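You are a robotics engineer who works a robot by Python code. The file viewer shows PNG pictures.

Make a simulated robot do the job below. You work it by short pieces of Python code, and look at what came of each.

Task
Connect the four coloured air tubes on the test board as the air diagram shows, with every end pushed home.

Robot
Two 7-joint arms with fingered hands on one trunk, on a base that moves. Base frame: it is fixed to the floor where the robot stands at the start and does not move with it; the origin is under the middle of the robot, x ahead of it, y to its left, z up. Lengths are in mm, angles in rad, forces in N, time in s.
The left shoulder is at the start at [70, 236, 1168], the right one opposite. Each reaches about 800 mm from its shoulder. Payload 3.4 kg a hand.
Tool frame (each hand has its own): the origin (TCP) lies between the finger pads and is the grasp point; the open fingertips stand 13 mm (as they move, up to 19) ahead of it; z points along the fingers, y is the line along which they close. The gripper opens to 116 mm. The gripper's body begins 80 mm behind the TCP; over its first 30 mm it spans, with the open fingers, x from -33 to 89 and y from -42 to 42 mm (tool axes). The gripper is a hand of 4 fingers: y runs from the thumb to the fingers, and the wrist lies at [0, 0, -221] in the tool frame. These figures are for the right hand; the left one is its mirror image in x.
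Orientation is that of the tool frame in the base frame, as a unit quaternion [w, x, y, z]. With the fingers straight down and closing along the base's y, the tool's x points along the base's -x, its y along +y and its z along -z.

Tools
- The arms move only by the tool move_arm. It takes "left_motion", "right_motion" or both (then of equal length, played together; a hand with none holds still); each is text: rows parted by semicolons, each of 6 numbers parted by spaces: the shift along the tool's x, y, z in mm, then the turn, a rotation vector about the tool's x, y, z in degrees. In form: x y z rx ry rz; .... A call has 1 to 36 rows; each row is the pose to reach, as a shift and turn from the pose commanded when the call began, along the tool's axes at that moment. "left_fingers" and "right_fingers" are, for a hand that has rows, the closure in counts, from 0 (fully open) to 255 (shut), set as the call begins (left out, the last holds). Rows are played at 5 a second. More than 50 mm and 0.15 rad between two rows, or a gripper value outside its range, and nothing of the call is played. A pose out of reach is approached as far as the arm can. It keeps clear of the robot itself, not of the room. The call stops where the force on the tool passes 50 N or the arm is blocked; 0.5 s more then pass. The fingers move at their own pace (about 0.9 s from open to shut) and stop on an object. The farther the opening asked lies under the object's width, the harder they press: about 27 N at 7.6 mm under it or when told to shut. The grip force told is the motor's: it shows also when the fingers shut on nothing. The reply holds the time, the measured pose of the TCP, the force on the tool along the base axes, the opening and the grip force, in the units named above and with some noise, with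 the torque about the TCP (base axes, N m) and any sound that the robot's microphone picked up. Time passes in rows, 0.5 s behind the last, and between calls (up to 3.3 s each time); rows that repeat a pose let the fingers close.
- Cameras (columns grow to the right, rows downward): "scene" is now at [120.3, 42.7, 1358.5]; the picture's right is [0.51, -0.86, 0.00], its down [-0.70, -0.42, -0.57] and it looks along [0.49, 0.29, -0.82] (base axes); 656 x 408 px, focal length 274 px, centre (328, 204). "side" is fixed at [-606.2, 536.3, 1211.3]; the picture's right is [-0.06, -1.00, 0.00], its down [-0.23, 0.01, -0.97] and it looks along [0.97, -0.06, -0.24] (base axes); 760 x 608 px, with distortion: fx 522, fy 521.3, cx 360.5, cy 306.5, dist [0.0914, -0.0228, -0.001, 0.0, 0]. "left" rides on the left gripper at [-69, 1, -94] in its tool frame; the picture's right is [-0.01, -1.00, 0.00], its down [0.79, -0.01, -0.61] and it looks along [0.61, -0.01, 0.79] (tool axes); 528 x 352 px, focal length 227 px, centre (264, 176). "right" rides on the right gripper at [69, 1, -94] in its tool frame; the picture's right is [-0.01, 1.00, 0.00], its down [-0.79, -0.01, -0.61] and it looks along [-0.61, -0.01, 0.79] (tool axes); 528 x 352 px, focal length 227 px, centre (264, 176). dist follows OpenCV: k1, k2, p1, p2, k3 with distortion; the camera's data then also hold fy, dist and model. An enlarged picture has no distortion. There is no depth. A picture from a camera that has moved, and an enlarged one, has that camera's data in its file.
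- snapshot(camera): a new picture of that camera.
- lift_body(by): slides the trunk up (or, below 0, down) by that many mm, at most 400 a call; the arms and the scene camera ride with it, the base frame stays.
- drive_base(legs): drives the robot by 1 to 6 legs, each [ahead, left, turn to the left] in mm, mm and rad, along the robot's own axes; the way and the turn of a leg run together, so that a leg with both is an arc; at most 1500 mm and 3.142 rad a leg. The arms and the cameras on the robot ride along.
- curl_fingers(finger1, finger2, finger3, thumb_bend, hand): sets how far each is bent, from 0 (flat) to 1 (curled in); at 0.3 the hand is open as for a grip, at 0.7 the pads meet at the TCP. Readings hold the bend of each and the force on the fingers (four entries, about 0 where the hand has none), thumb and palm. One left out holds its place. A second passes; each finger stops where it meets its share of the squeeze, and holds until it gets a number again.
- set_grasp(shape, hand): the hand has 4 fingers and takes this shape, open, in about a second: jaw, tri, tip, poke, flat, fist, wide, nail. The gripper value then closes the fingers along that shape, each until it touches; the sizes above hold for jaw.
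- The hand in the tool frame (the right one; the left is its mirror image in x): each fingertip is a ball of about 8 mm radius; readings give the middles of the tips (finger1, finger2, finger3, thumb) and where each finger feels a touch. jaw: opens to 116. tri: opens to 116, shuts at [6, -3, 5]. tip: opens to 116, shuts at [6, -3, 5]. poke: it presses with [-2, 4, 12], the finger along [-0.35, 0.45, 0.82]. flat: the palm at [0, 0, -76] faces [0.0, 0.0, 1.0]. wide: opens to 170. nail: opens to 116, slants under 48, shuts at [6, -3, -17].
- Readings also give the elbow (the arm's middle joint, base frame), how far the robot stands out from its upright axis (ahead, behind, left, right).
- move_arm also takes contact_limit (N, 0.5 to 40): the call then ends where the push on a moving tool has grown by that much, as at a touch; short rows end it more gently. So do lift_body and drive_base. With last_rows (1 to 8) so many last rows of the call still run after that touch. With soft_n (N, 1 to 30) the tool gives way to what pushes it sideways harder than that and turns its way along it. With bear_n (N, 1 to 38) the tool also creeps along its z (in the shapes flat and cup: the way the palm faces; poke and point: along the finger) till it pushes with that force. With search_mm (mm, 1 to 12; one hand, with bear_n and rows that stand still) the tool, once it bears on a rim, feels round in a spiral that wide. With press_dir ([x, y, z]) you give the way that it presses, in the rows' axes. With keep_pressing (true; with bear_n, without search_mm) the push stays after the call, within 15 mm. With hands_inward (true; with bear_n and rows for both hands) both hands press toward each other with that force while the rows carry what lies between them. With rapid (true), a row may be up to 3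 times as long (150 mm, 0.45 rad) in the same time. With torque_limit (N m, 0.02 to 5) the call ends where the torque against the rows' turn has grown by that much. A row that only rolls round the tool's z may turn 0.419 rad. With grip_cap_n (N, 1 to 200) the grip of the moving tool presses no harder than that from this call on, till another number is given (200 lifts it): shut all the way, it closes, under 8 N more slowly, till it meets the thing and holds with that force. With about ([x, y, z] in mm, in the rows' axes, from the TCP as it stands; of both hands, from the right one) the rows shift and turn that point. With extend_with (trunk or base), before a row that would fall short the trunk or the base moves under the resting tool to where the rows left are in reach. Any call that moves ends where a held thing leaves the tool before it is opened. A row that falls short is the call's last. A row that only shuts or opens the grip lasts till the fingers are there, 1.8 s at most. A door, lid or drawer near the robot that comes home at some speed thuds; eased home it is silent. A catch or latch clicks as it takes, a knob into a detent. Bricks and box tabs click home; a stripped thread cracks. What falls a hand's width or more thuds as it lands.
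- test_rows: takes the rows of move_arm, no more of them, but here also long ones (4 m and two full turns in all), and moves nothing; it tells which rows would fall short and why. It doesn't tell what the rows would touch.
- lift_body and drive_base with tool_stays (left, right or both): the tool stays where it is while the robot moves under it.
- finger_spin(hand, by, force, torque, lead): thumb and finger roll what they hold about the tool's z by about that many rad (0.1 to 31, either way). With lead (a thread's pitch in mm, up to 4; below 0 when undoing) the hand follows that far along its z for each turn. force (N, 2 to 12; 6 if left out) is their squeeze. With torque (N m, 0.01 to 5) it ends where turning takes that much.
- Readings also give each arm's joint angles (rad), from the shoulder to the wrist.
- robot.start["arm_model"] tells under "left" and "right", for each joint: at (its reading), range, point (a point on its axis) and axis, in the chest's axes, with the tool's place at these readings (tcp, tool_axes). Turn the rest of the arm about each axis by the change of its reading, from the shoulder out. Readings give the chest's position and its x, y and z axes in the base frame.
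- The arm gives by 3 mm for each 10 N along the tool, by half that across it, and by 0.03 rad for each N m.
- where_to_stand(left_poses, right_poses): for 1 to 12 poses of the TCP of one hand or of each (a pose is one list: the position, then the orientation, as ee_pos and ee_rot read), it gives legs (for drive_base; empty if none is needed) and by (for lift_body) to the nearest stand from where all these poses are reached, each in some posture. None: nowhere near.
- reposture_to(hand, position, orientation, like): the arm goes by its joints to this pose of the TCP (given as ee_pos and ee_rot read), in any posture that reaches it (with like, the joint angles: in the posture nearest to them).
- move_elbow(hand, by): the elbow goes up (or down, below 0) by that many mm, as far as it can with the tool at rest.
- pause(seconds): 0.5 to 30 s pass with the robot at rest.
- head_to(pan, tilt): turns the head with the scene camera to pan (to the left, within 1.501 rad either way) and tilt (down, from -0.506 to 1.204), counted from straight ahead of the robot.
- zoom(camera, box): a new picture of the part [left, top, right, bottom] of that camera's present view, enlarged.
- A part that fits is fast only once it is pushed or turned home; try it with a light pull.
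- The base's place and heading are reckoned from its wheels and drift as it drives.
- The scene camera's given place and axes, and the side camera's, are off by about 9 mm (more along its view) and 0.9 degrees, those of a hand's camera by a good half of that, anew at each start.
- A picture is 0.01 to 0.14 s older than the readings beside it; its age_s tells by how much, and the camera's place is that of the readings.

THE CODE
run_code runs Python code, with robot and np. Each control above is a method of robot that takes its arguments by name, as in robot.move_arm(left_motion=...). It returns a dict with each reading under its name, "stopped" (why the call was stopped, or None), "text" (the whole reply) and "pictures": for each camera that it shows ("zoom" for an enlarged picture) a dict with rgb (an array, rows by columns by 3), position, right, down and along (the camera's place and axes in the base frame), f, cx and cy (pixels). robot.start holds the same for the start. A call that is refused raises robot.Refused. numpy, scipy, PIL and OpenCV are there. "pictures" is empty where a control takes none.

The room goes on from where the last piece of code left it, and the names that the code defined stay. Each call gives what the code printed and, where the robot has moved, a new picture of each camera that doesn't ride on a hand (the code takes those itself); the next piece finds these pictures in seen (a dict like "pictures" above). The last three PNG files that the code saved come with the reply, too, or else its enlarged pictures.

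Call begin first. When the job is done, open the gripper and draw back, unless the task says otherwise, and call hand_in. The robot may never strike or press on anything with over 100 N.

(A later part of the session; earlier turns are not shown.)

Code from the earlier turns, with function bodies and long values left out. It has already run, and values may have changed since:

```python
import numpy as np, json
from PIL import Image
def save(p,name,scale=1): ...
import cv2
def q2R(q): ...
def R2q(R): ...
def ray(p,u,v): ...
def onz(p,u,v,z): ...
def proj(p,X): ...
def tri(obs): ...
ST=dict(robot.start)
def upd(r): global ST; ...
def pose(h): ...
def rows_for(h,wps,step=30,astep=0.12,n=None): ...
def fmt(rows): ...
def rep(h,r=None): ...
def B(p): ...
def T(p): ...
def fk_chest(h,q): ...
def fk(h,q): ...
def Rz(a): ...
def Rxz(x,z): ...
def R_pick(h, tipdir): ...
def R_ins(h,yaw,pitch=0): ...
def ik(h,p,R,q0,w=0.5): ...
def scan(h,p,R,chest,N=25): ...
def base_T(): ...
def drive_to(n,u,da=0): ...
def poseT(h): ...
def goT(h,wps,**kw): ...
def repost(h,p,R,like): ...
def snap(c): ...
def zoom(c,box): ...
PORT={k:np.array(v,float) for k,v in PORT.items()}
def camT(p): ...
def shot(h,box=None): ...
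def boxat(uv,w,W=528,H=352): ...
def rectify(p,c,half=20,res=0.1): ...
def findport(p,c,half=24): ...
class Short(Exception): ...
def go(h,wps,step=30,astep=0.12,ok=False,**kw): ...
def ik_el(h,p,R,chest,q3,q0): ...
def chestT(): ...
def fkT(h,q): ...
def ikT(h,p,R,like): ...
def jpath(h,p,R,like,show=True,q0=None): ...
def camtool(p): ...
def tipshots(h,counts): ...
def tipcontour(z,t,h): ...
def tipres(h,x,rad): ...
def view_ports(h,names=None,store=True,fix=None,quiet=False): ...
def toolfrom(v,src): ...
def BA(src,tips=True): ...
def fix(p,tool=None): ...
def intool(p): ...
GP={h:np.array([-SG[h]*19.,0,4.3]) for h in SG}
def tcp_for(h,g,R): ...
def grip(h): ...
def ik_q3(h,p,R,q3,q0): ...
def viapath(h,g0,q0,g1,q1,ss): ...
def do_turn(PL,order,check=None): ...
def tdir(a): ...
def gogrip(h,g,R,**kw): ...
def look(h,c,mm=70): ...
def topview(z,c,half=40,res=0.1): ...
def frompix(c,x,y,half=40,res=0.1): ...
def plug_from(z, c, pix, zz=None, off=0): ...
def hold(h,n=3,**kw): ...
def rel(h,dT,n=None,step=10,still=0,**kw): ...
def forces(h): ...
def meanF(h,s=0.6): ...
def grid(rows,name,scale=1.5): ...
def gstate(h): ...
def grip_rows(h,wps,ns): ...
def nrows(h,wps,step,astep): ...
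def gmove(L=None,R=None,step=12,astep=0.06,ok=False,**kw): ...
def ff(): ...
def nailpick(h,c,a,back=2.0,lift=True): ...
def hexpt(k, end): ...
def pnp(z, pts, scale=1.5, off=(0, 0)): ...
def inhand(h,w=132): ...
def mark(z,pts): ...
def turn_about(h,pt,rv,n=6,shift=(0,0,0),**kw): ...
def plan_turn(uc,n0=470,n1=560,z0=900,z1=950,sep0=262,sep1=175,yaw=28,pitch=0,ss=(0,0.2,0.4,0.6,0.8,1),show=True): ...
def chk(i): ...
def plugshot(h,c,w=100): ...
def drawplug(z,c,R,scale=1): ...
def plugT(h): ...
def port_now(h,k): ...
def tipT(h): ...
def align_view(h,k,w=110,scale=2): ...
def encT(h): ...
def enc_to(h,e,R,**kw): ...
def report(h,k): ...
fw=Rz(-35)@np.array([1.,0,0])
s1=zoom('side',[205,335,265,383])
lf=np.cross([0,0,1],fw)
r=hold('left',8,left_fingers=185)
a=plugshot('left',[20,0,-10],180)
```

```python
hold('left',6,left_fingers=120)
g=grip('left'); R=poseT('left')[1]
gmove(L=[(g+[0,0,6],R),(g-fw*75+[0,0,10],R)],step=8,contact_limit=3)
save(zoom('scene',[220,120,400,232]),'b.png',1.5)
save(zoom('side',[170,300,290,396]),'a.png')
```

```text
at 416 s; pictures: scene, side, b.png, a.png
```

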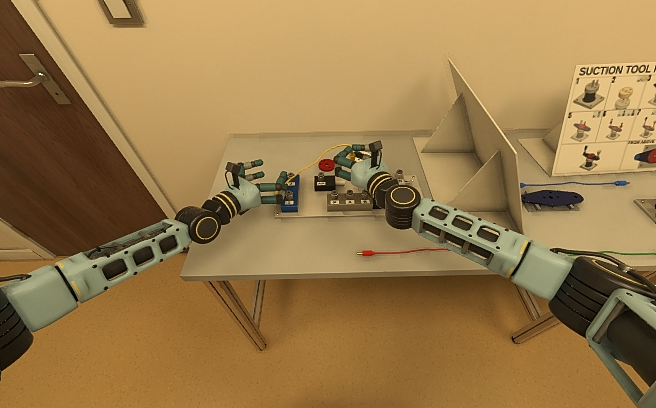

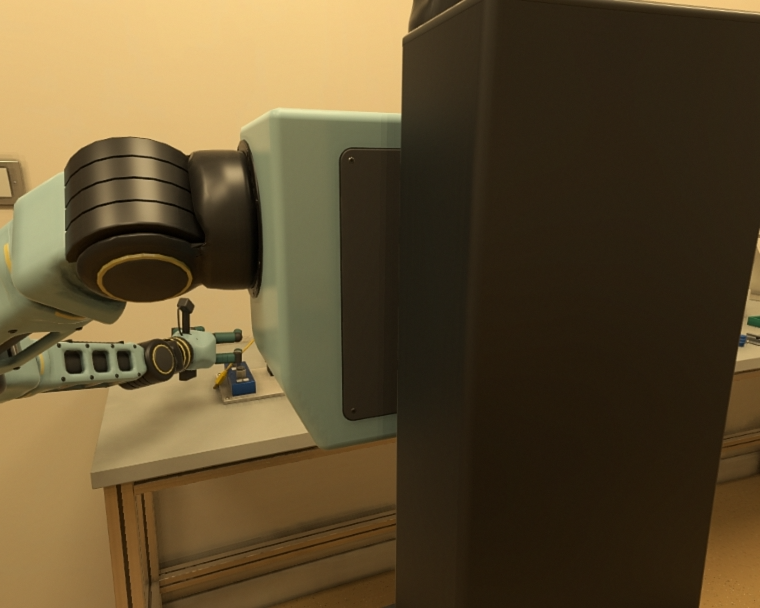

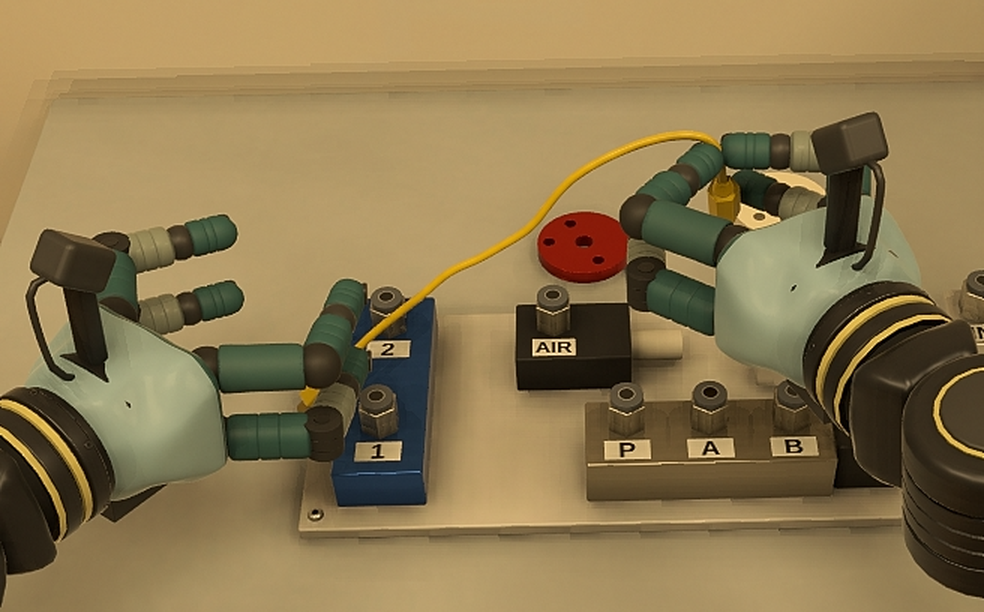

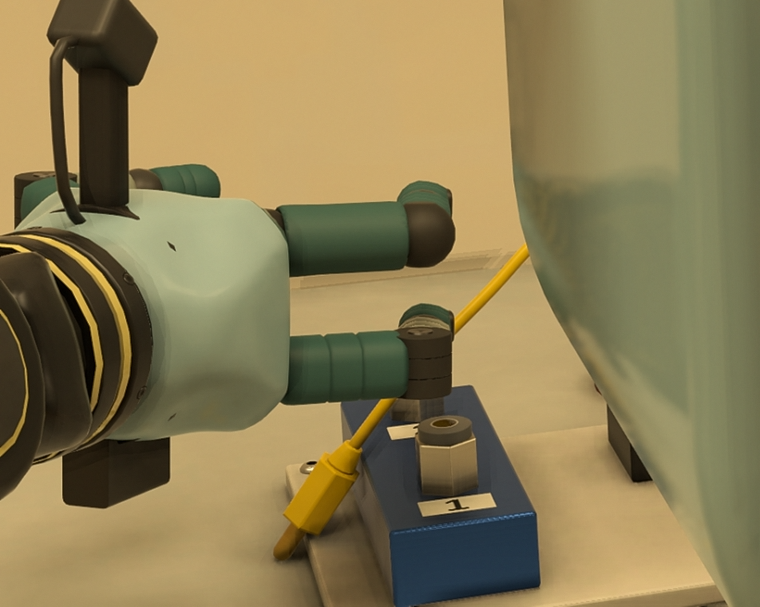

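```python
R=poseT('left')[1]
gmove(L=[(grip('left')-fw*30+[0,0,40],R),([520,700,940],R_ins('left',-35,5))],step=15)
RR_=R_ins('right',15,22)
gmove(R=[([620,470,925],R_ins('right',20,12)),([628,492,915],RR_)]); print(ST['right_joint angles'],T(ST['right_elbow']))
a=plugshot('right',[-22,3,2],110); save(a,'a.png',3)
save(shot('right'),'b.png',2)
```

```text
!! right None [ 6.56 19.76 -8.49] 0.17373671600744858 [1.016, 0.384, -1.372, 1.4, 2.871, 0.656, -0.119]
Traceback (most recent call last):
  File "code63", line 5, in <module>
    gmove(R=[([620,470,925],R_ins('right',20,12)),([628,492,915],RR_)]); print(ST['right_joint angles'],T(ST['right_elbow']))
    ~~~~~^^^^^^^^^^^^^^^^^^^^^^^^^^^^^^^^^^^^^^^^^^^^^^^^^^^^^^^^^^^^^^
  File "code34", line 25, in gmove
    if not ok: raise Short('short')
               ^^^^^^^^^^^^^^^^^^^^
Short: short
at 421 s; pictures: scene, side
```

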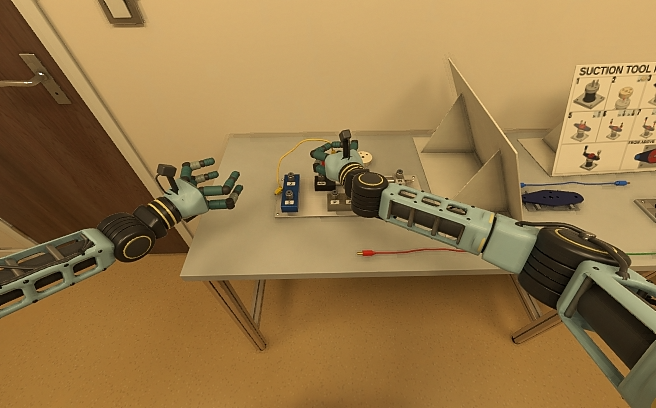

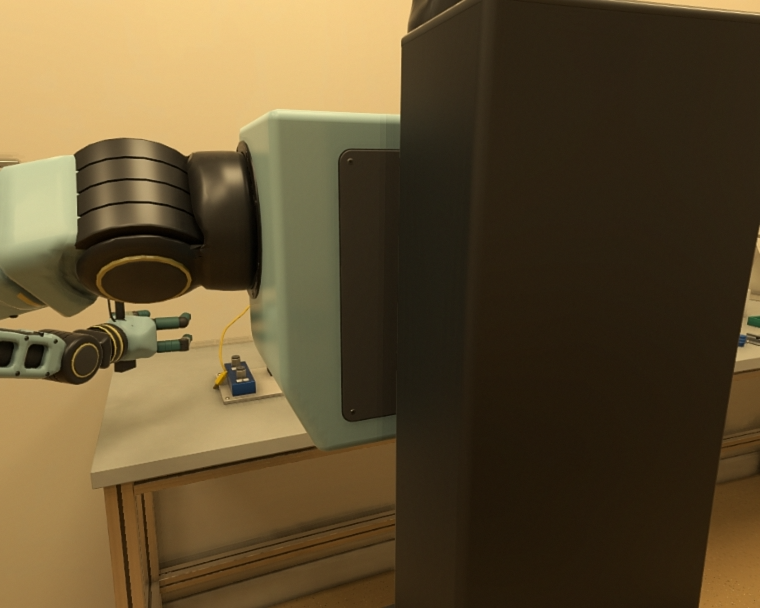

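```python
print(chestT()[0],grip('right'))
c0,C0=chestT()
def margin_scan(h,g,R,dchest,q3s=(-1.2,-1.5),q0=None):
    for q3 in q3s:
        q,e=ik_el(h,tcp_for(h,g,R),R,c0+dchest,q3,np.array(q0 if q0 is not None else [0.9,0.4,-1.3,1.2,1.8,0.3,0.8])); print('    ',dchest,q,round(e,1))
for yaw in(25,40,50):
    print(yaw)
    for d in([0,0,0],[0,0,70],[0,100,40],[30,120,70]): margin_scan('right',[632,494,880],R_ins('right',yaw,22),np.array(d),(-1.4,))
```

```text
[ -64.36  471.4  1175.5 ] [621.44 472.24 923.49]
25
     [0 0 0] [ 1.06  0.25 -1.4   1.15  3.18  0.49 -0.38] 0.0
     [ 0  0 70] [ 0.95  0.13 -1.4   0.88  2.87  0.33 -0.14] 0.0
     [  0 100  40] [ 0.98  0.48 -1.4   1.2   3.08  0.31 -0.29] 0.0
     [ 30 120  70] [ 0.9   0.57 -1.4   1.3   2.85  0.31 -0.09] 0.0
40
     [0 0 0] [ 1.09  0.3  -1.4   1.05  0.86 -0.19  1.89] 0.0
     [ 0  0 70] [ 0.99  0.16 -1.4   0.76  2.25 -0.07  0.41] 0.0
     [  0 100  40] [ 1.02  0.49 -1.4   1.04  2.21 -0.13  0.51] 0.0
     [ 30 120  70] [ 0.94  0.58 -1.4   1.15  2.62 -0.09  0.06] 0.0
50
     [0 0 0] [ 1.12  0.27 -1.4   0.9   2.15 -0.27  0.54] 0.0
     [ 0  0 70] [ 1.04  0.07 -1.4   0.49  2.73 -0.39 -0.13] 0.0
     [  0 100  40] [ 1.06  0.43 -1.4   0.84  2.64 -0.42  0.02] 0.0
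     [ 30 120  70] [ 0.97  0.53 -1.4   0.97  2.75 -0.38 -0.12] 0.0
at 421 s; pictures: none, as the robot has not moved
```

```python
for yaw in(25,35):
    print(yaw)
    for d in([0,0,0],[0,0,60],[0,80,60]): margin_scan('right',[632,494,880],R_ins('right',yaw,22),np.array(d),(-1.9,-2.2),q0=[1.3,0.4,-2,1.2,2.2,0.5,0.8])
```

```text
25
     [0 0 0] [ 1.36  0.23 -1.9   1.15  3.12  0.49  0.19] 0.0
     [0 0 0] [ 1.52  0.14 -2.2   1.15  3.08  0.49  0.55] 0.0
     [ 0  0 60] [ 1.21  0.13 -1.9   0.93  2.87  0.41  0.39] 0.0
     [ 0  0 60] [ 1.35  0.06 -2.2   0.93  2.87  0.45  0.7 ] 0.0
     [ 0 80 60] [ 1.23  0.37 -1.9   1.11  2.71  0.37  0.5 ] 0.0
     [ 0 80 60] [ 1.39  0.3  -2.2   1.11  2.66  0.44  0.84] 0.0
35
     [0 0 0] [ 1.36  0.27 -1.9   1.1   2.98  0.24  0.25] 0.0
     [0 0 0] [ 1.52  0.19 -2.2   1.1   2.69  0.29  0.83] 0.0
     [ 0  0 60] [ 1.22  0.17 -1.9   0.87  2.41  0.2   0.76] 0.0
     [ 0  0 60] [ 1.34  0.1  -2.2   0.87  2.33  0.28  1.15] 0.0
     [ 0 80 60] [ 1.24  0.39 -1.9   1.02  1.98  0.18  1.16] 0.0
     [ 0 80 60] [ 1.38  0.32 -2.2   1.02  2.01  0.3   1.39] 0.0
at 421 s; pictures: none, as the robot has not moved
```

```python
gmove(R=[([615,470,930],R_ins('right',28,5))])
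gmove(L=[([480,800,950],R_ins('left',-30,5))],step=15)
r=upd(robot.lift_body(by=140,contact_limit=3)); print(r['stopped'],grip('right'),grip('left'))
save(zoom('side',[130,200,330,400]),'a.png')
```

```text
None [ 613.72  470.87 1071.15] [ 480.2   799.25 1089.72]
at 437 s; pictures: scene, side, a.png
```

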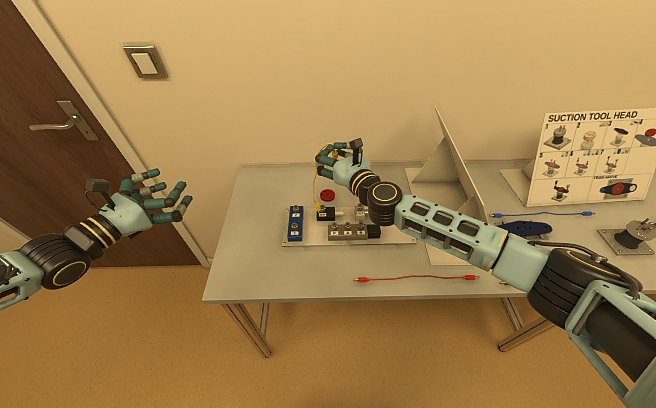

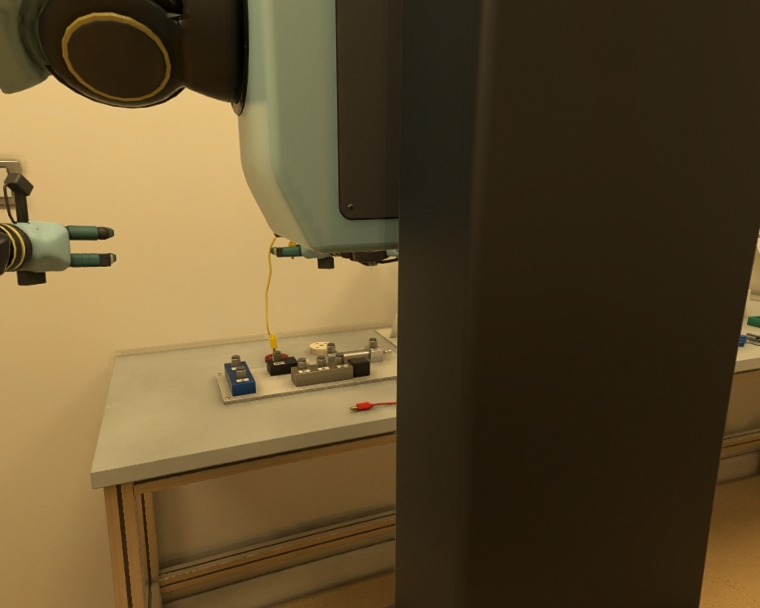

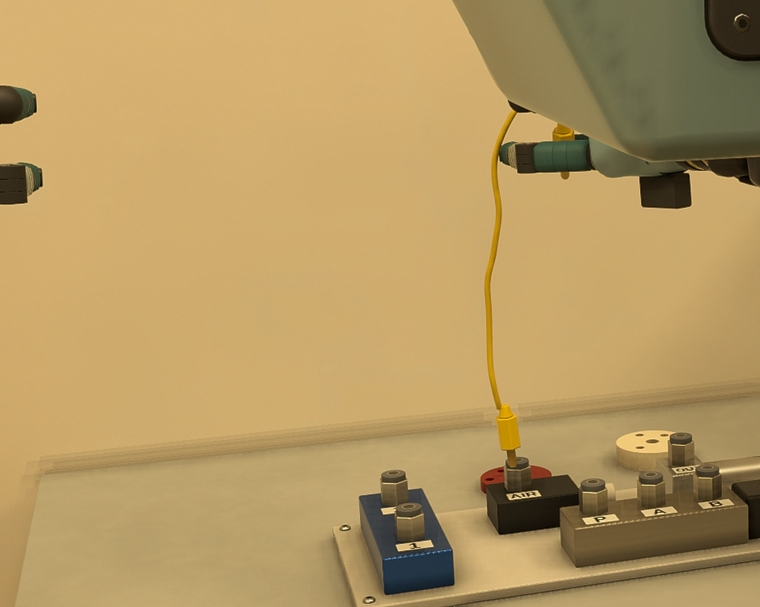

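```python
gmove(R=[([600,480,1110],R_ins('right',32,3)),([560,540,1115],R_ins('right',42,0))],step=8); print(ST['right_joint angles'])
upd(robot.pause(seconds=3))
RL=R_ins('left',-35,0)
gmove(L=[([500,720,990],RL),([520,660,965],RL)],step=15); print(ST['left_joint angles'])
p=fix(shot('left')); save(p,'a.png',2); sd=shot('side'); save(zoom('side',[130,200,330,400]),'b.png')
```

```text
[0.888, 0.449, -1.253, 1.553, 2.438, 0.286, 0.103]
[0.677, 0.908, -1.408, 1.412, 1.075, 0.614, 1.557]
at 451 s; pictures: scene, side, a.png, b.png
```

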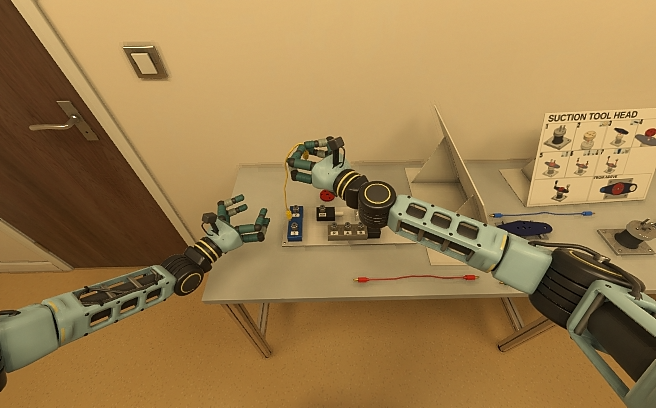

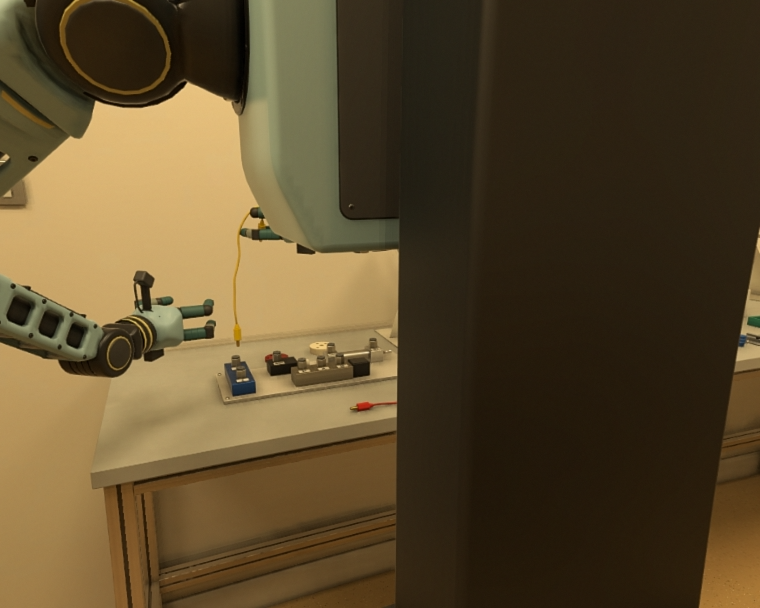

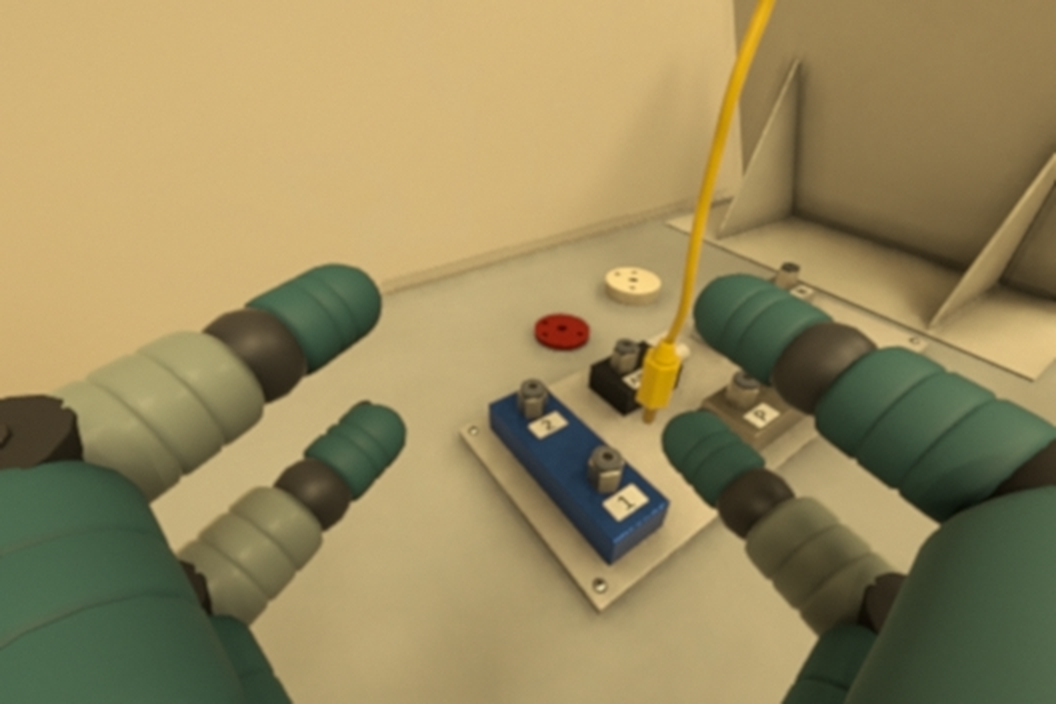

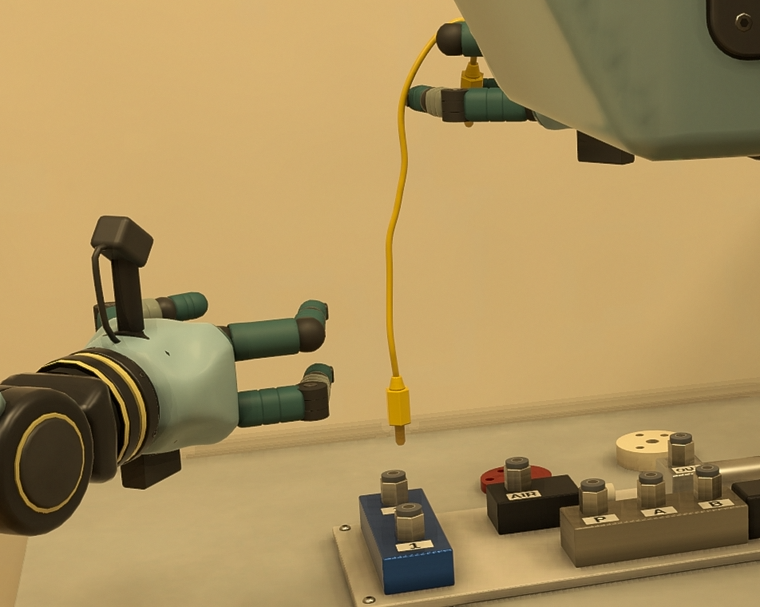

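```python
def colmask(rgb,col):
    hsv=cv2.cvtColor(rgb,cv2.COLOR_RGB2HSV); H,S,V=[hsv[...,i].astype(int) for i in range(3)]
    if col=='yellow': m=(H>=16)&(H<=30)&(S>190)&(V>80)
    if col=='red': m=((H<=7)|(H>=172))&(S>170)&(V>60)
    if col=='green': m=(H>=38)&(H<=75)&(S>150)&(V>35)
    if col=='blue': m=(H>=95)&(H<=120)&(S>90)&(V>45)
    return m.astype(np.uint8)
def centerline(z,col):
    m=colmask(z['rgb'],col); nl,lab,st,_=cv2.connectedComponentsWithStats(m); i=1+np.argmax(st[1:,4]); out=[]
    for y in range(m.shape[0]):
        xs=np.nonzero(lab[y]==i)[0]
        if len(xs): out.append((xs.mean()+0.5,y+0.5,len(xs)))
    return np.array(out)
def tri_tube(z1,z2,col,step=8):
    c1,c2=centerline(z1,col),centerline(z2,col); out=[]
    for u,v,w in c1[::step]:
        o,d=ray(z1,u,v); ts=np.arange(60,300,0.1); X=o+ts[:,None]*d-z2['position']; zz=X@z2['along']
        U=z2['cx']+z2['f']*(X@z2['right'])/zz; V=z2['cy']+z2['f']*(X@z2['down'])/zz
        ok=(V>c2[0,1])&(V<c2[-1,1]); e=np.abs(U-np.interp(V,c2[:,1],c2[:,0])); e[~ok]=1e3; j=e.argmin()
        if e[j]<1.5: P=o+ts[j]*d; out.append(np.r_[P,w*((P-z1['position'])@z1['along'])/z1['f']])
    return np.array(out)
c0_=np.array([556,590,950.])
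gmove(L=[([505,615,965],RL)]); z1=look('left',c0_,130)
gmove(L=[([540,665,965],RL)]); z2=look('left',c0_,130)
gmove(L=[([522,640,965],RL)])
tt=tri_tube(z1,z2,'yellow'); print(tt.round(1)); grid([[z1,z2]],'a.png')
```

```text
[[538.7 582.8 946.8   3.9]
 [539.4 582.8 942.7   6.9]
 [539.2 583.4 939.2  13.2]
 [537.8 584.4 936.9  13.9]
 [537.3 584.7 933.5  13.7]
 [537.3 584.7 929.5  13.5]
 [529.5 591.1 935.   12.3]]
at 455 s; pictures: scene, side, a.png
```

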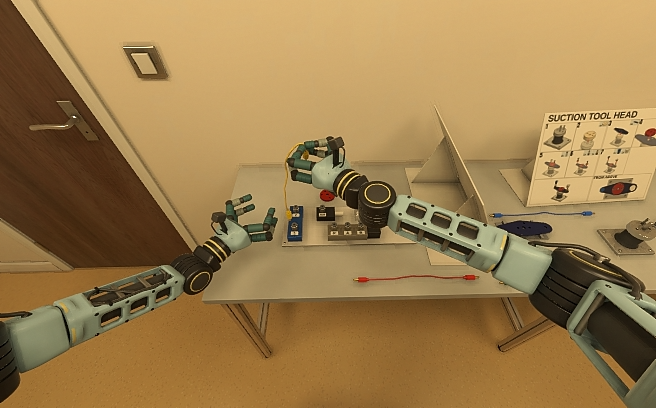

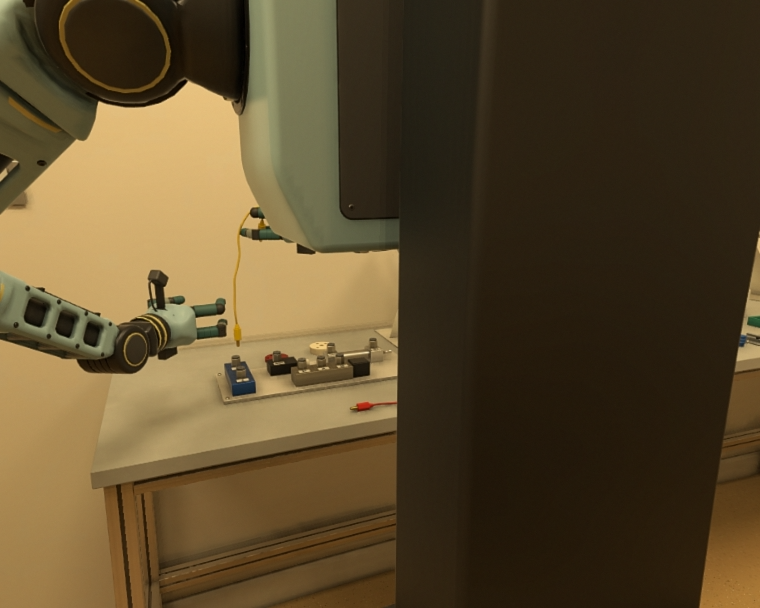

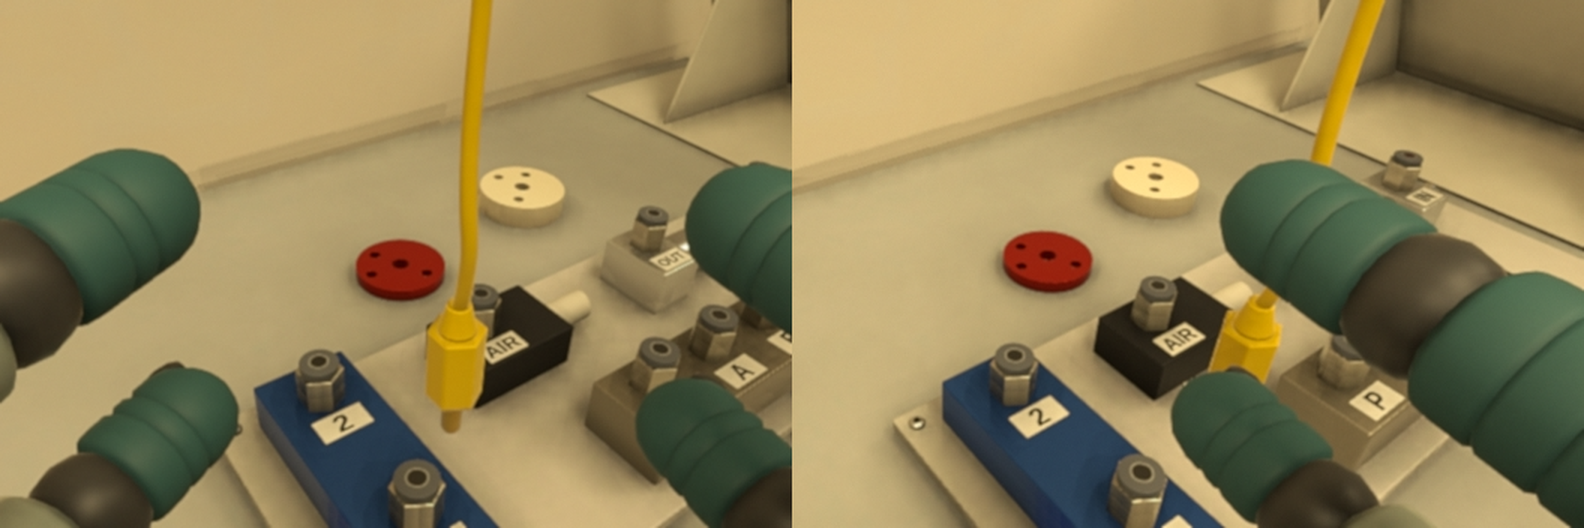

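```python
c0_=np.array([539,583,958.])
gmove(L=[([500,635,965],RL)]); z2=look('left',c0_,110)
gmove(L=[([478,600,965],RL)]); z1=look('left',c0_,110)
tt=tri_tube(z1,z2,'yellow'); print(tt.round(1)); grid([[z1,z2]],'a.png')
```

```text
[[ 541.5  581.2 1009.7    3.4]
 [ 541.6  581.2 1007.6    3.7]
 [ 541.3  581.5 1005.7    3.7]
 [ 541.1  581.7 1003.7    3.7]
 [ 541.4  581.6 1001.5    3.5]
 [ 541.   581.9  999.6    3.5]
 [ 541.2  582.   997.3    3.5]
 [ 540.1  582.7  995.6    3.5]
 [ 540.2  582.7  993.3    3.3]
 [ 540.2  582.6  991.     3.6]
 [ 540.   582.9  988.8    3.6]
 [ 539.6  583.2  986.7    3.4]
 [ 539.6  583.1  984.3    3.7]
 [ 538.9  583.5  982.2    3.4]
 [ 539.   583.5  979.7    3.7]
 [ 538.1  583.9  977.6    3.5]
 [ 537.6  584.   975.3    3.5]
 [ 537.7  583.9  972.6    3.5]
 [ 537.7  583.7  969.9    3.6]
 [ 537.2  583.8  967.4    3.6]
 [ 537.2  583.4  964.6    3.3]
 [ 537.1  583.3  961.8    3.4]
 [ 537.7  583.   958.5    3.1]
 [ 538.5  582.7  955.     3.8]
 [ 538.1  583.1  952.3    3.8]
 [ 540.1  582.   947.6    3.6]
 [ 541.2  581.6  943.7    7. ]
 [ 541.8  581.1  939.8    9.1]
 [ 541.6  581.   936.5   13.3]
 [ 541.3  581.6  933.5   14.4]
 [ 541.8  581.3  929.5   14.3]
 [ 542.5  580.7  925.1   14.6]
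 [ 541.6  581.3  922.3   14.6]
 [ 542.4  580.9  917.8   14.5]
 [ 543.6  580.3  912.7   14.5]
 [ 538.1  583.8  914.7   10.4]
 [ 539.9  582.4  908.5    3.7]
 [ 540.5  582.2  903.8    3.4]]
at 457 s; pictures: scene, side, a.png
```

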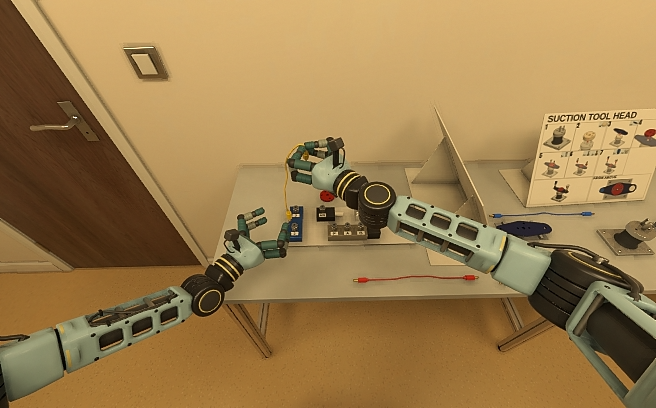

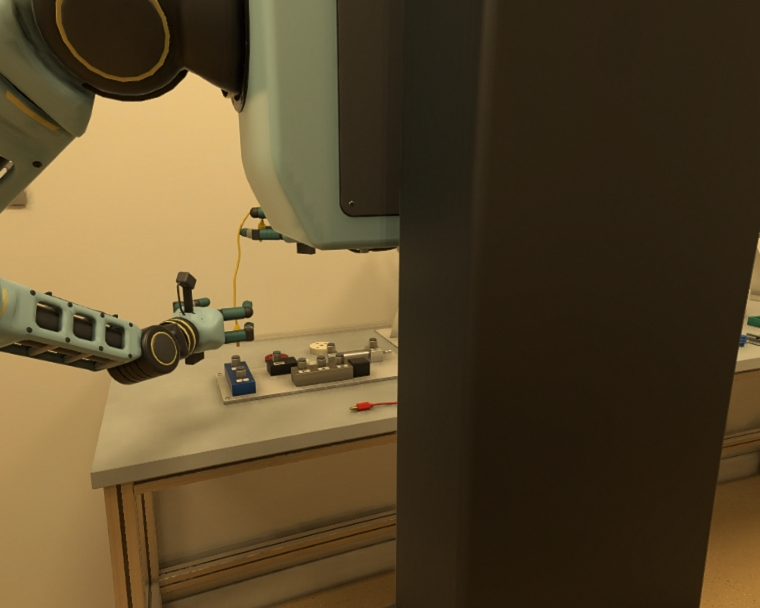

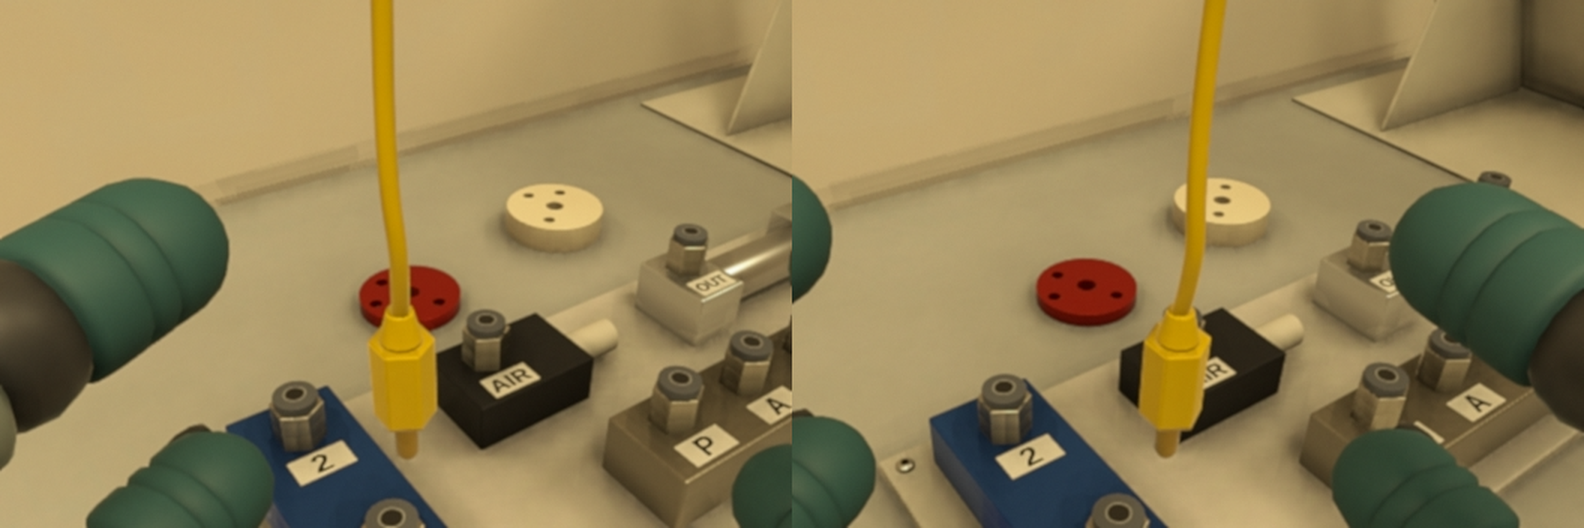

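```python
GP['left']=np.array([19.,0,-13.])
tg=np.array([539.3,582.7,951.5])
gmove(L=[(tg-fw*45,RL)],left_fingers=185)
gmove(L=[(tg,RL)],step=6); print(grip('left')-tg)
a=plugshot('left',[10,0,-13],200)
Image.fromarray(cv2.resize(mark(a,[[19,0,-13],[-19,0,-13],[25.5,0,-13]]),None,fx=2,fy=2,interpolation=cv2.INTER_CUBIC)).save('a.png')
save(zoom('side',[190,285,280,357]),'b.png')
```

```text
[ 0.7  -0.49  3.67]
at 462 s; pictures: scene, side, a.png, b.png
```

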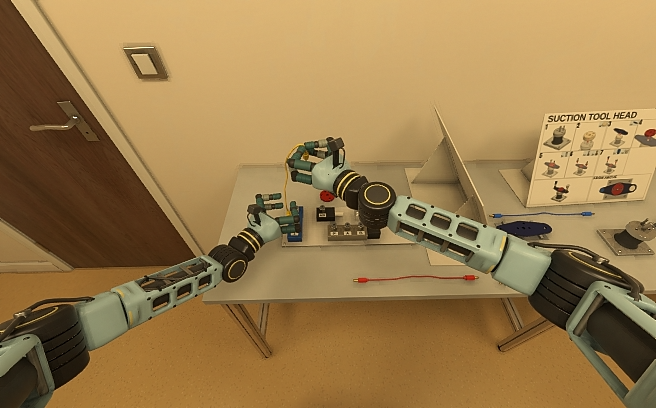

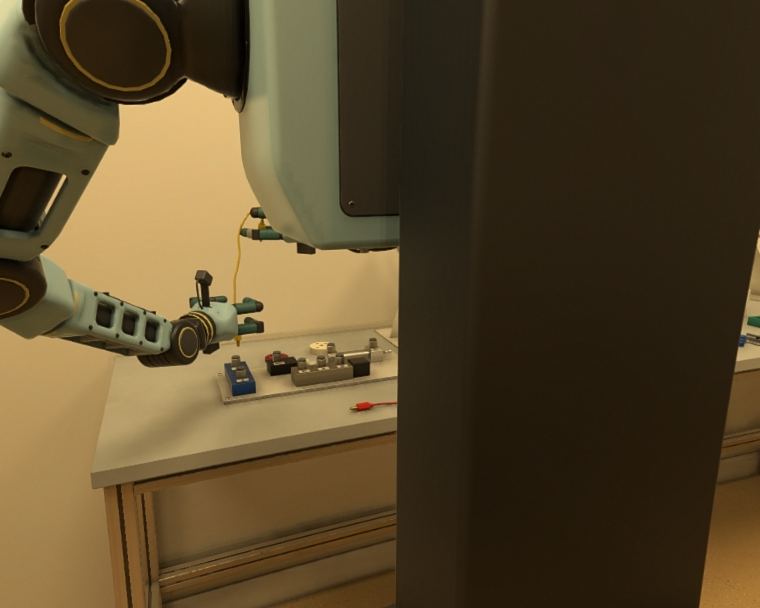

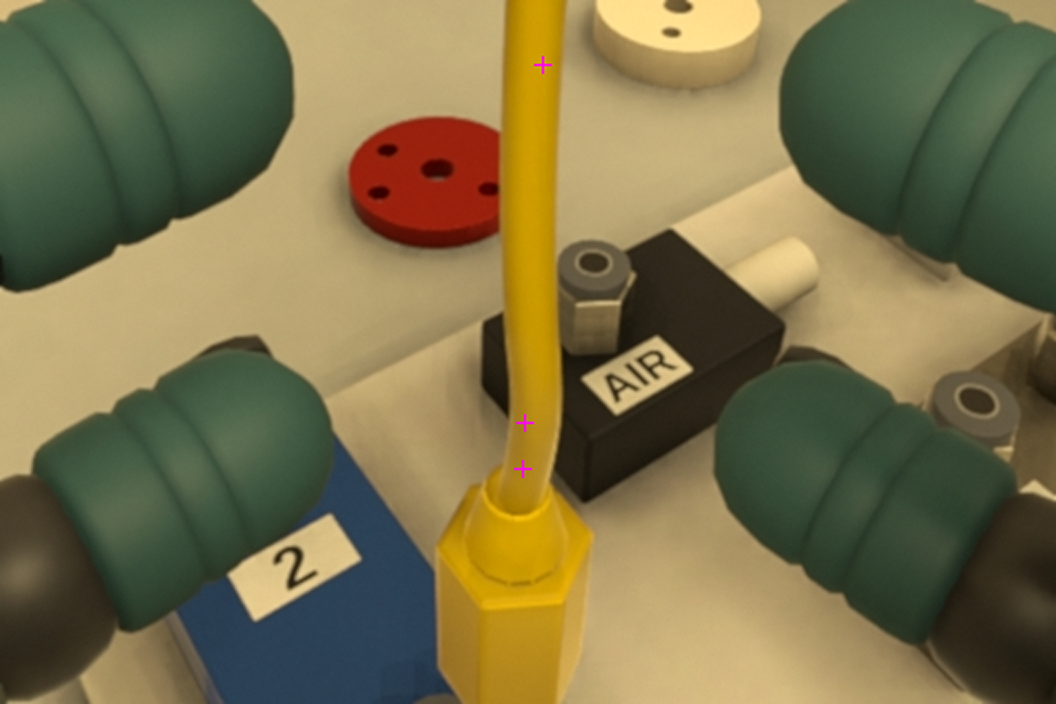

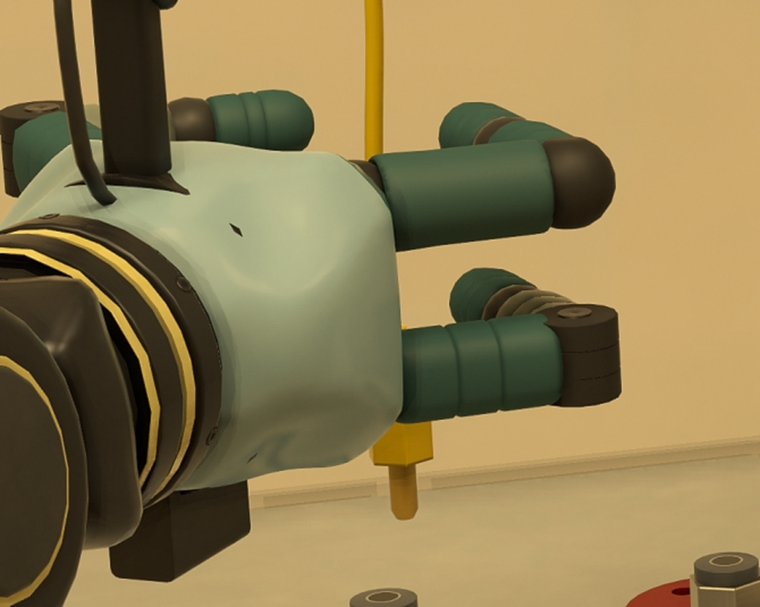

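```python
rel('left',tg-grip('left'),n=3); print(grip('left')-tg)
a=plugshot('left',[42,0,-13],100)
Image.fromarray(cv2.resize(mark(a,[[19,0,-13],[25.5,0,-13]]),None,fx=2,fy=2,interpolation=cv2.INTER_CUBIC)).save('a.png')
```

```text
[-1.11  0.05 -0.65]
at 462 s; pictures: scene, side, a.png
```

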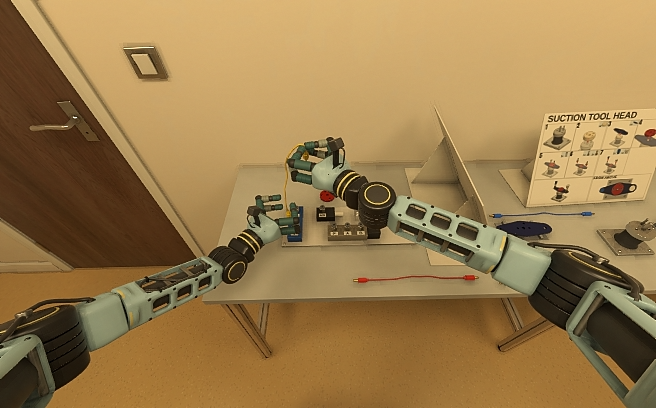

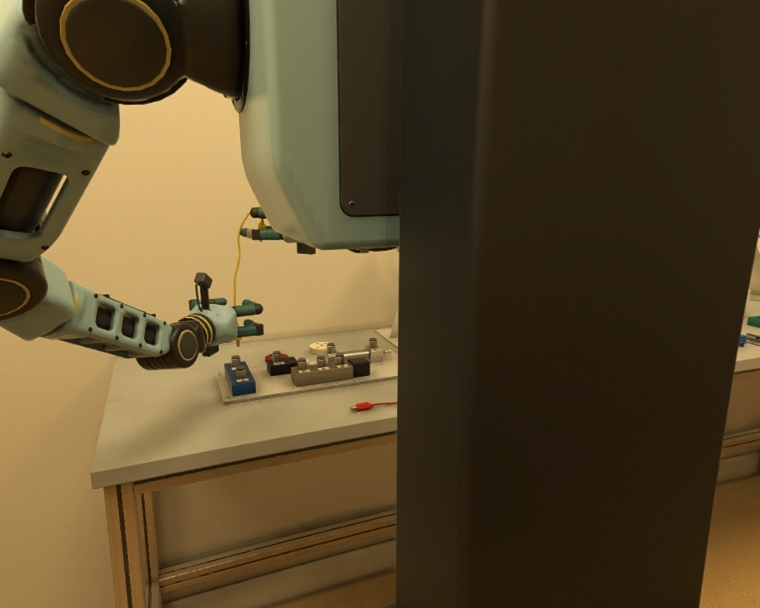

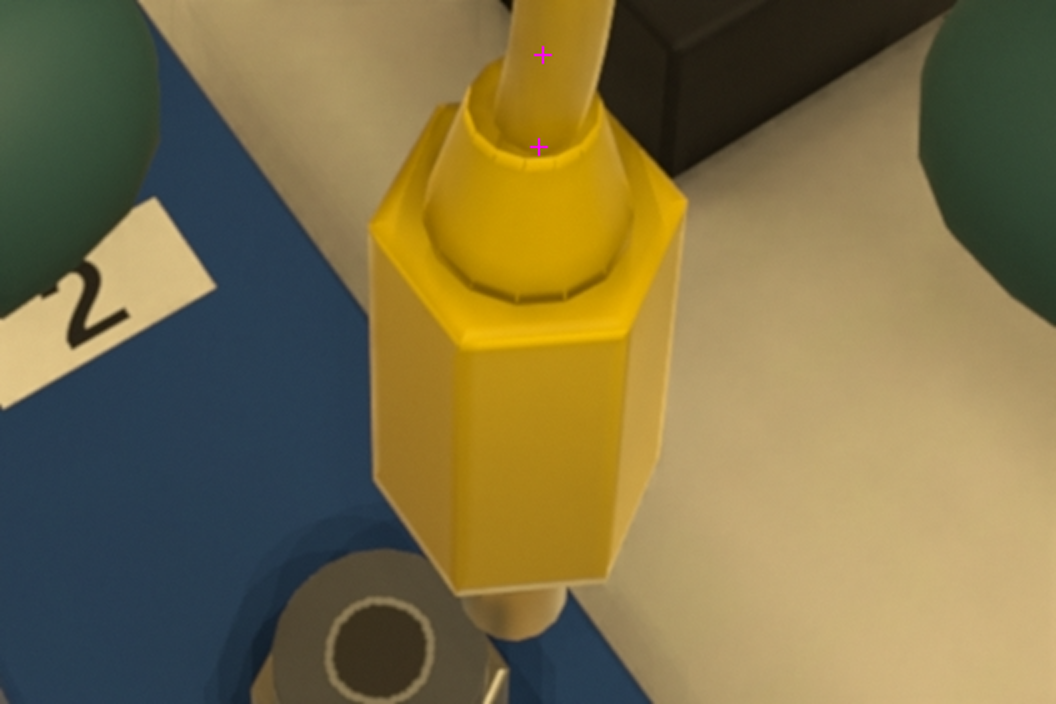

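```python
c,R=pnp(intool(a),[(0,-1,686,200),(1,-1,628,338),(2,-1,462,346),(3,-1,369,227),(4,-1,440,105),(1,1,607,580),(2,1,458,595),(3,1,374,478),(0,1,660,455)],scale=2)
bt=c-R[:,2]*19.0; print('boot top (19 behind centre)',bt,proj(intool(a),bt)*2, proj(intool(a),c-R[:,2]*20)*2, proj(intool(a),c-R[:,2]*21)*2)
```

```text
centre [ 42.02   0.19 -12.74] axis [1.0, -0.002, 0.006] theta 0.4 err px 2.1
boot top (19 behind centre) [ 23.02   0.22 -12.86] [534.12 108.09] [534.73  94.05] [535.35  79.85]
at 462 s; pictures: none, as the robot has not moved
```

```python
rel('left',[0,0,2],n=2)
hold('left',4,left_fingers=222); a0=plugshot('left',[30,0,-13],160)
hold('left',8,left_fingers=255); gstate('left'); print(ST.get('left_touch'))
upd(robot.pause(seconds=1)); gstate('left')
a=plugshot('left',[30,0,-13],160)
grid([[a0,a]],'a.png'); save(zoom('side',[190,285,280,357]),'b.png')
```

```text
left w 0.1 gf 11.9 [0.0, 0.0, 0.0, 0.0, 0.0, 0.0] [[-19.5, 7.6, -18.4], [18.7, 5.5, -16.9], [19.0, -5.8, -17.0], [-19.8, -5.6, -18.2]] F [-0.42  0.34  0.1 ] grip [539.09 582.05 951.67]
[None, [19.5, 4.7, 2.9], [20.2, -8.1, 1.3], None]
left w 0.1 gf 12.5 [0.0, 0.0, 0.1, 0.1, 0.0, 0.0] [[-19.5, 7.6, -18.4], [18.7, 5.5, -16.9], [19.0, -5.8, -17.0], [-19.8, -5.6, -18.2]] F [-0.51  0.69  0.2 ] grip [539.11 582.04 951.75]
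at 469 s; pictures: scene, side, a.png, b.png
```

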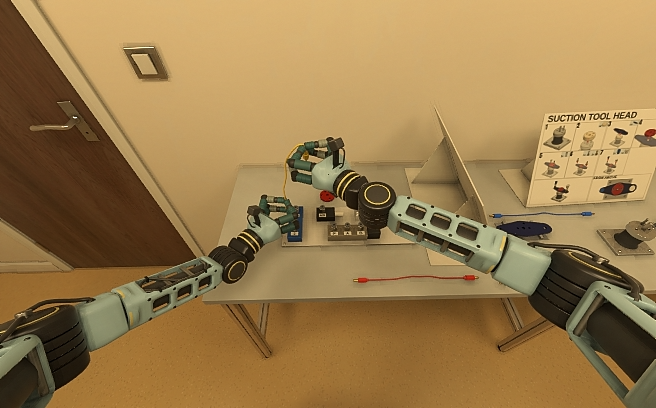

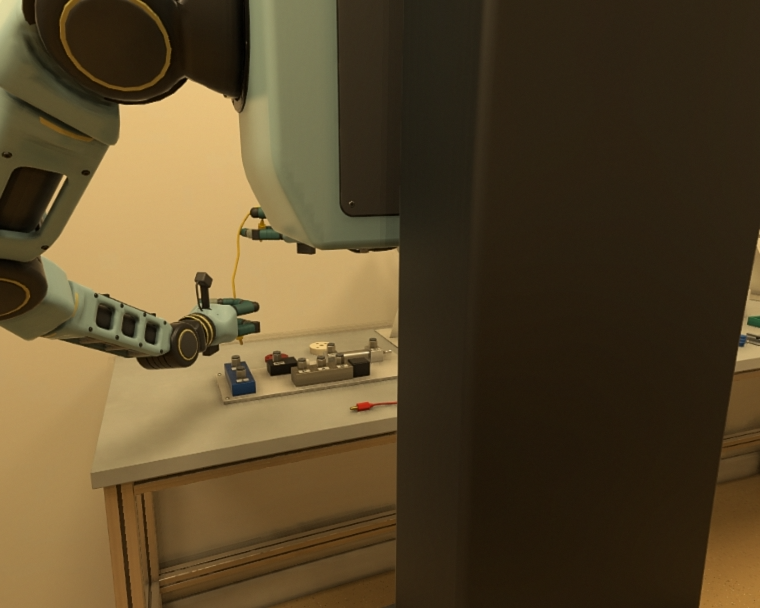

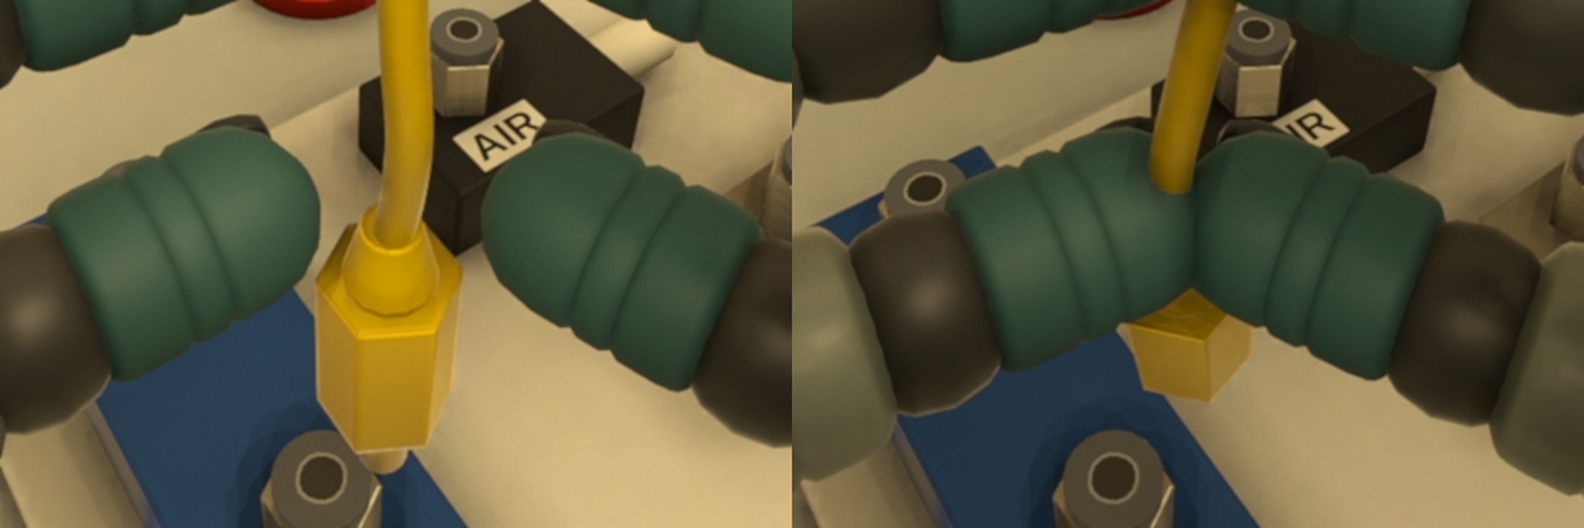

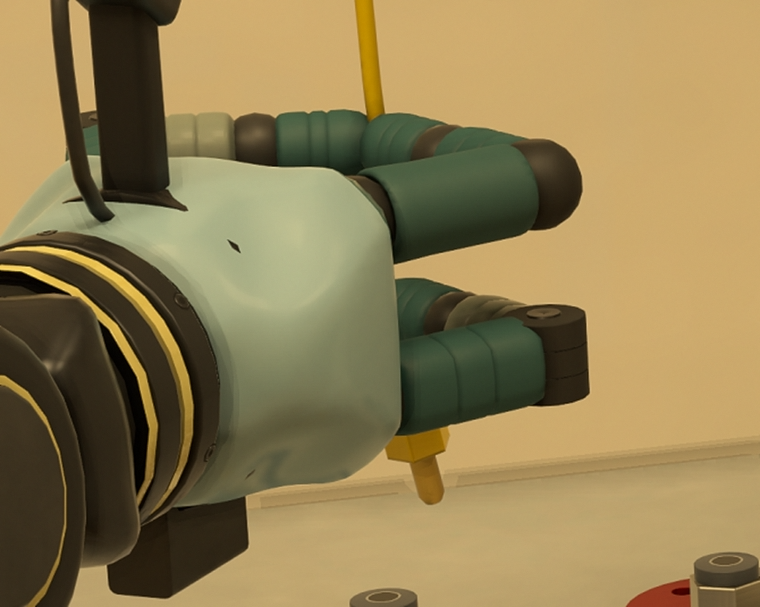

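```python
GP['right']=np.array([-19.,0,4.])
gl=grip('left')
gmove(R=[([570,500,1070],R_ins('right',40,0)),([580,450,1000],R_ins('right',35,0)),([585,440,975],R_ins('right',35,0))],step=10); print(ST['right_joint angles'])
a=plugshot('left',[44,0,-9],88); save(a,'a.png',2)
zr=fix(shot('right')); zz=fix(shot('right',boxat(proj(zr,gl-[0,0,25]),110))); grid([[zr,zz]],'b.png')
save(zoom('scene',[240,150,400,250]),'c.png',1.5)
```

```text
[0.295, 0.026, -0.291, 1.175, 1.993, -0.365, -0.335]
at 478 s; pictures: scene, side, a.png, b.png, c.png
```

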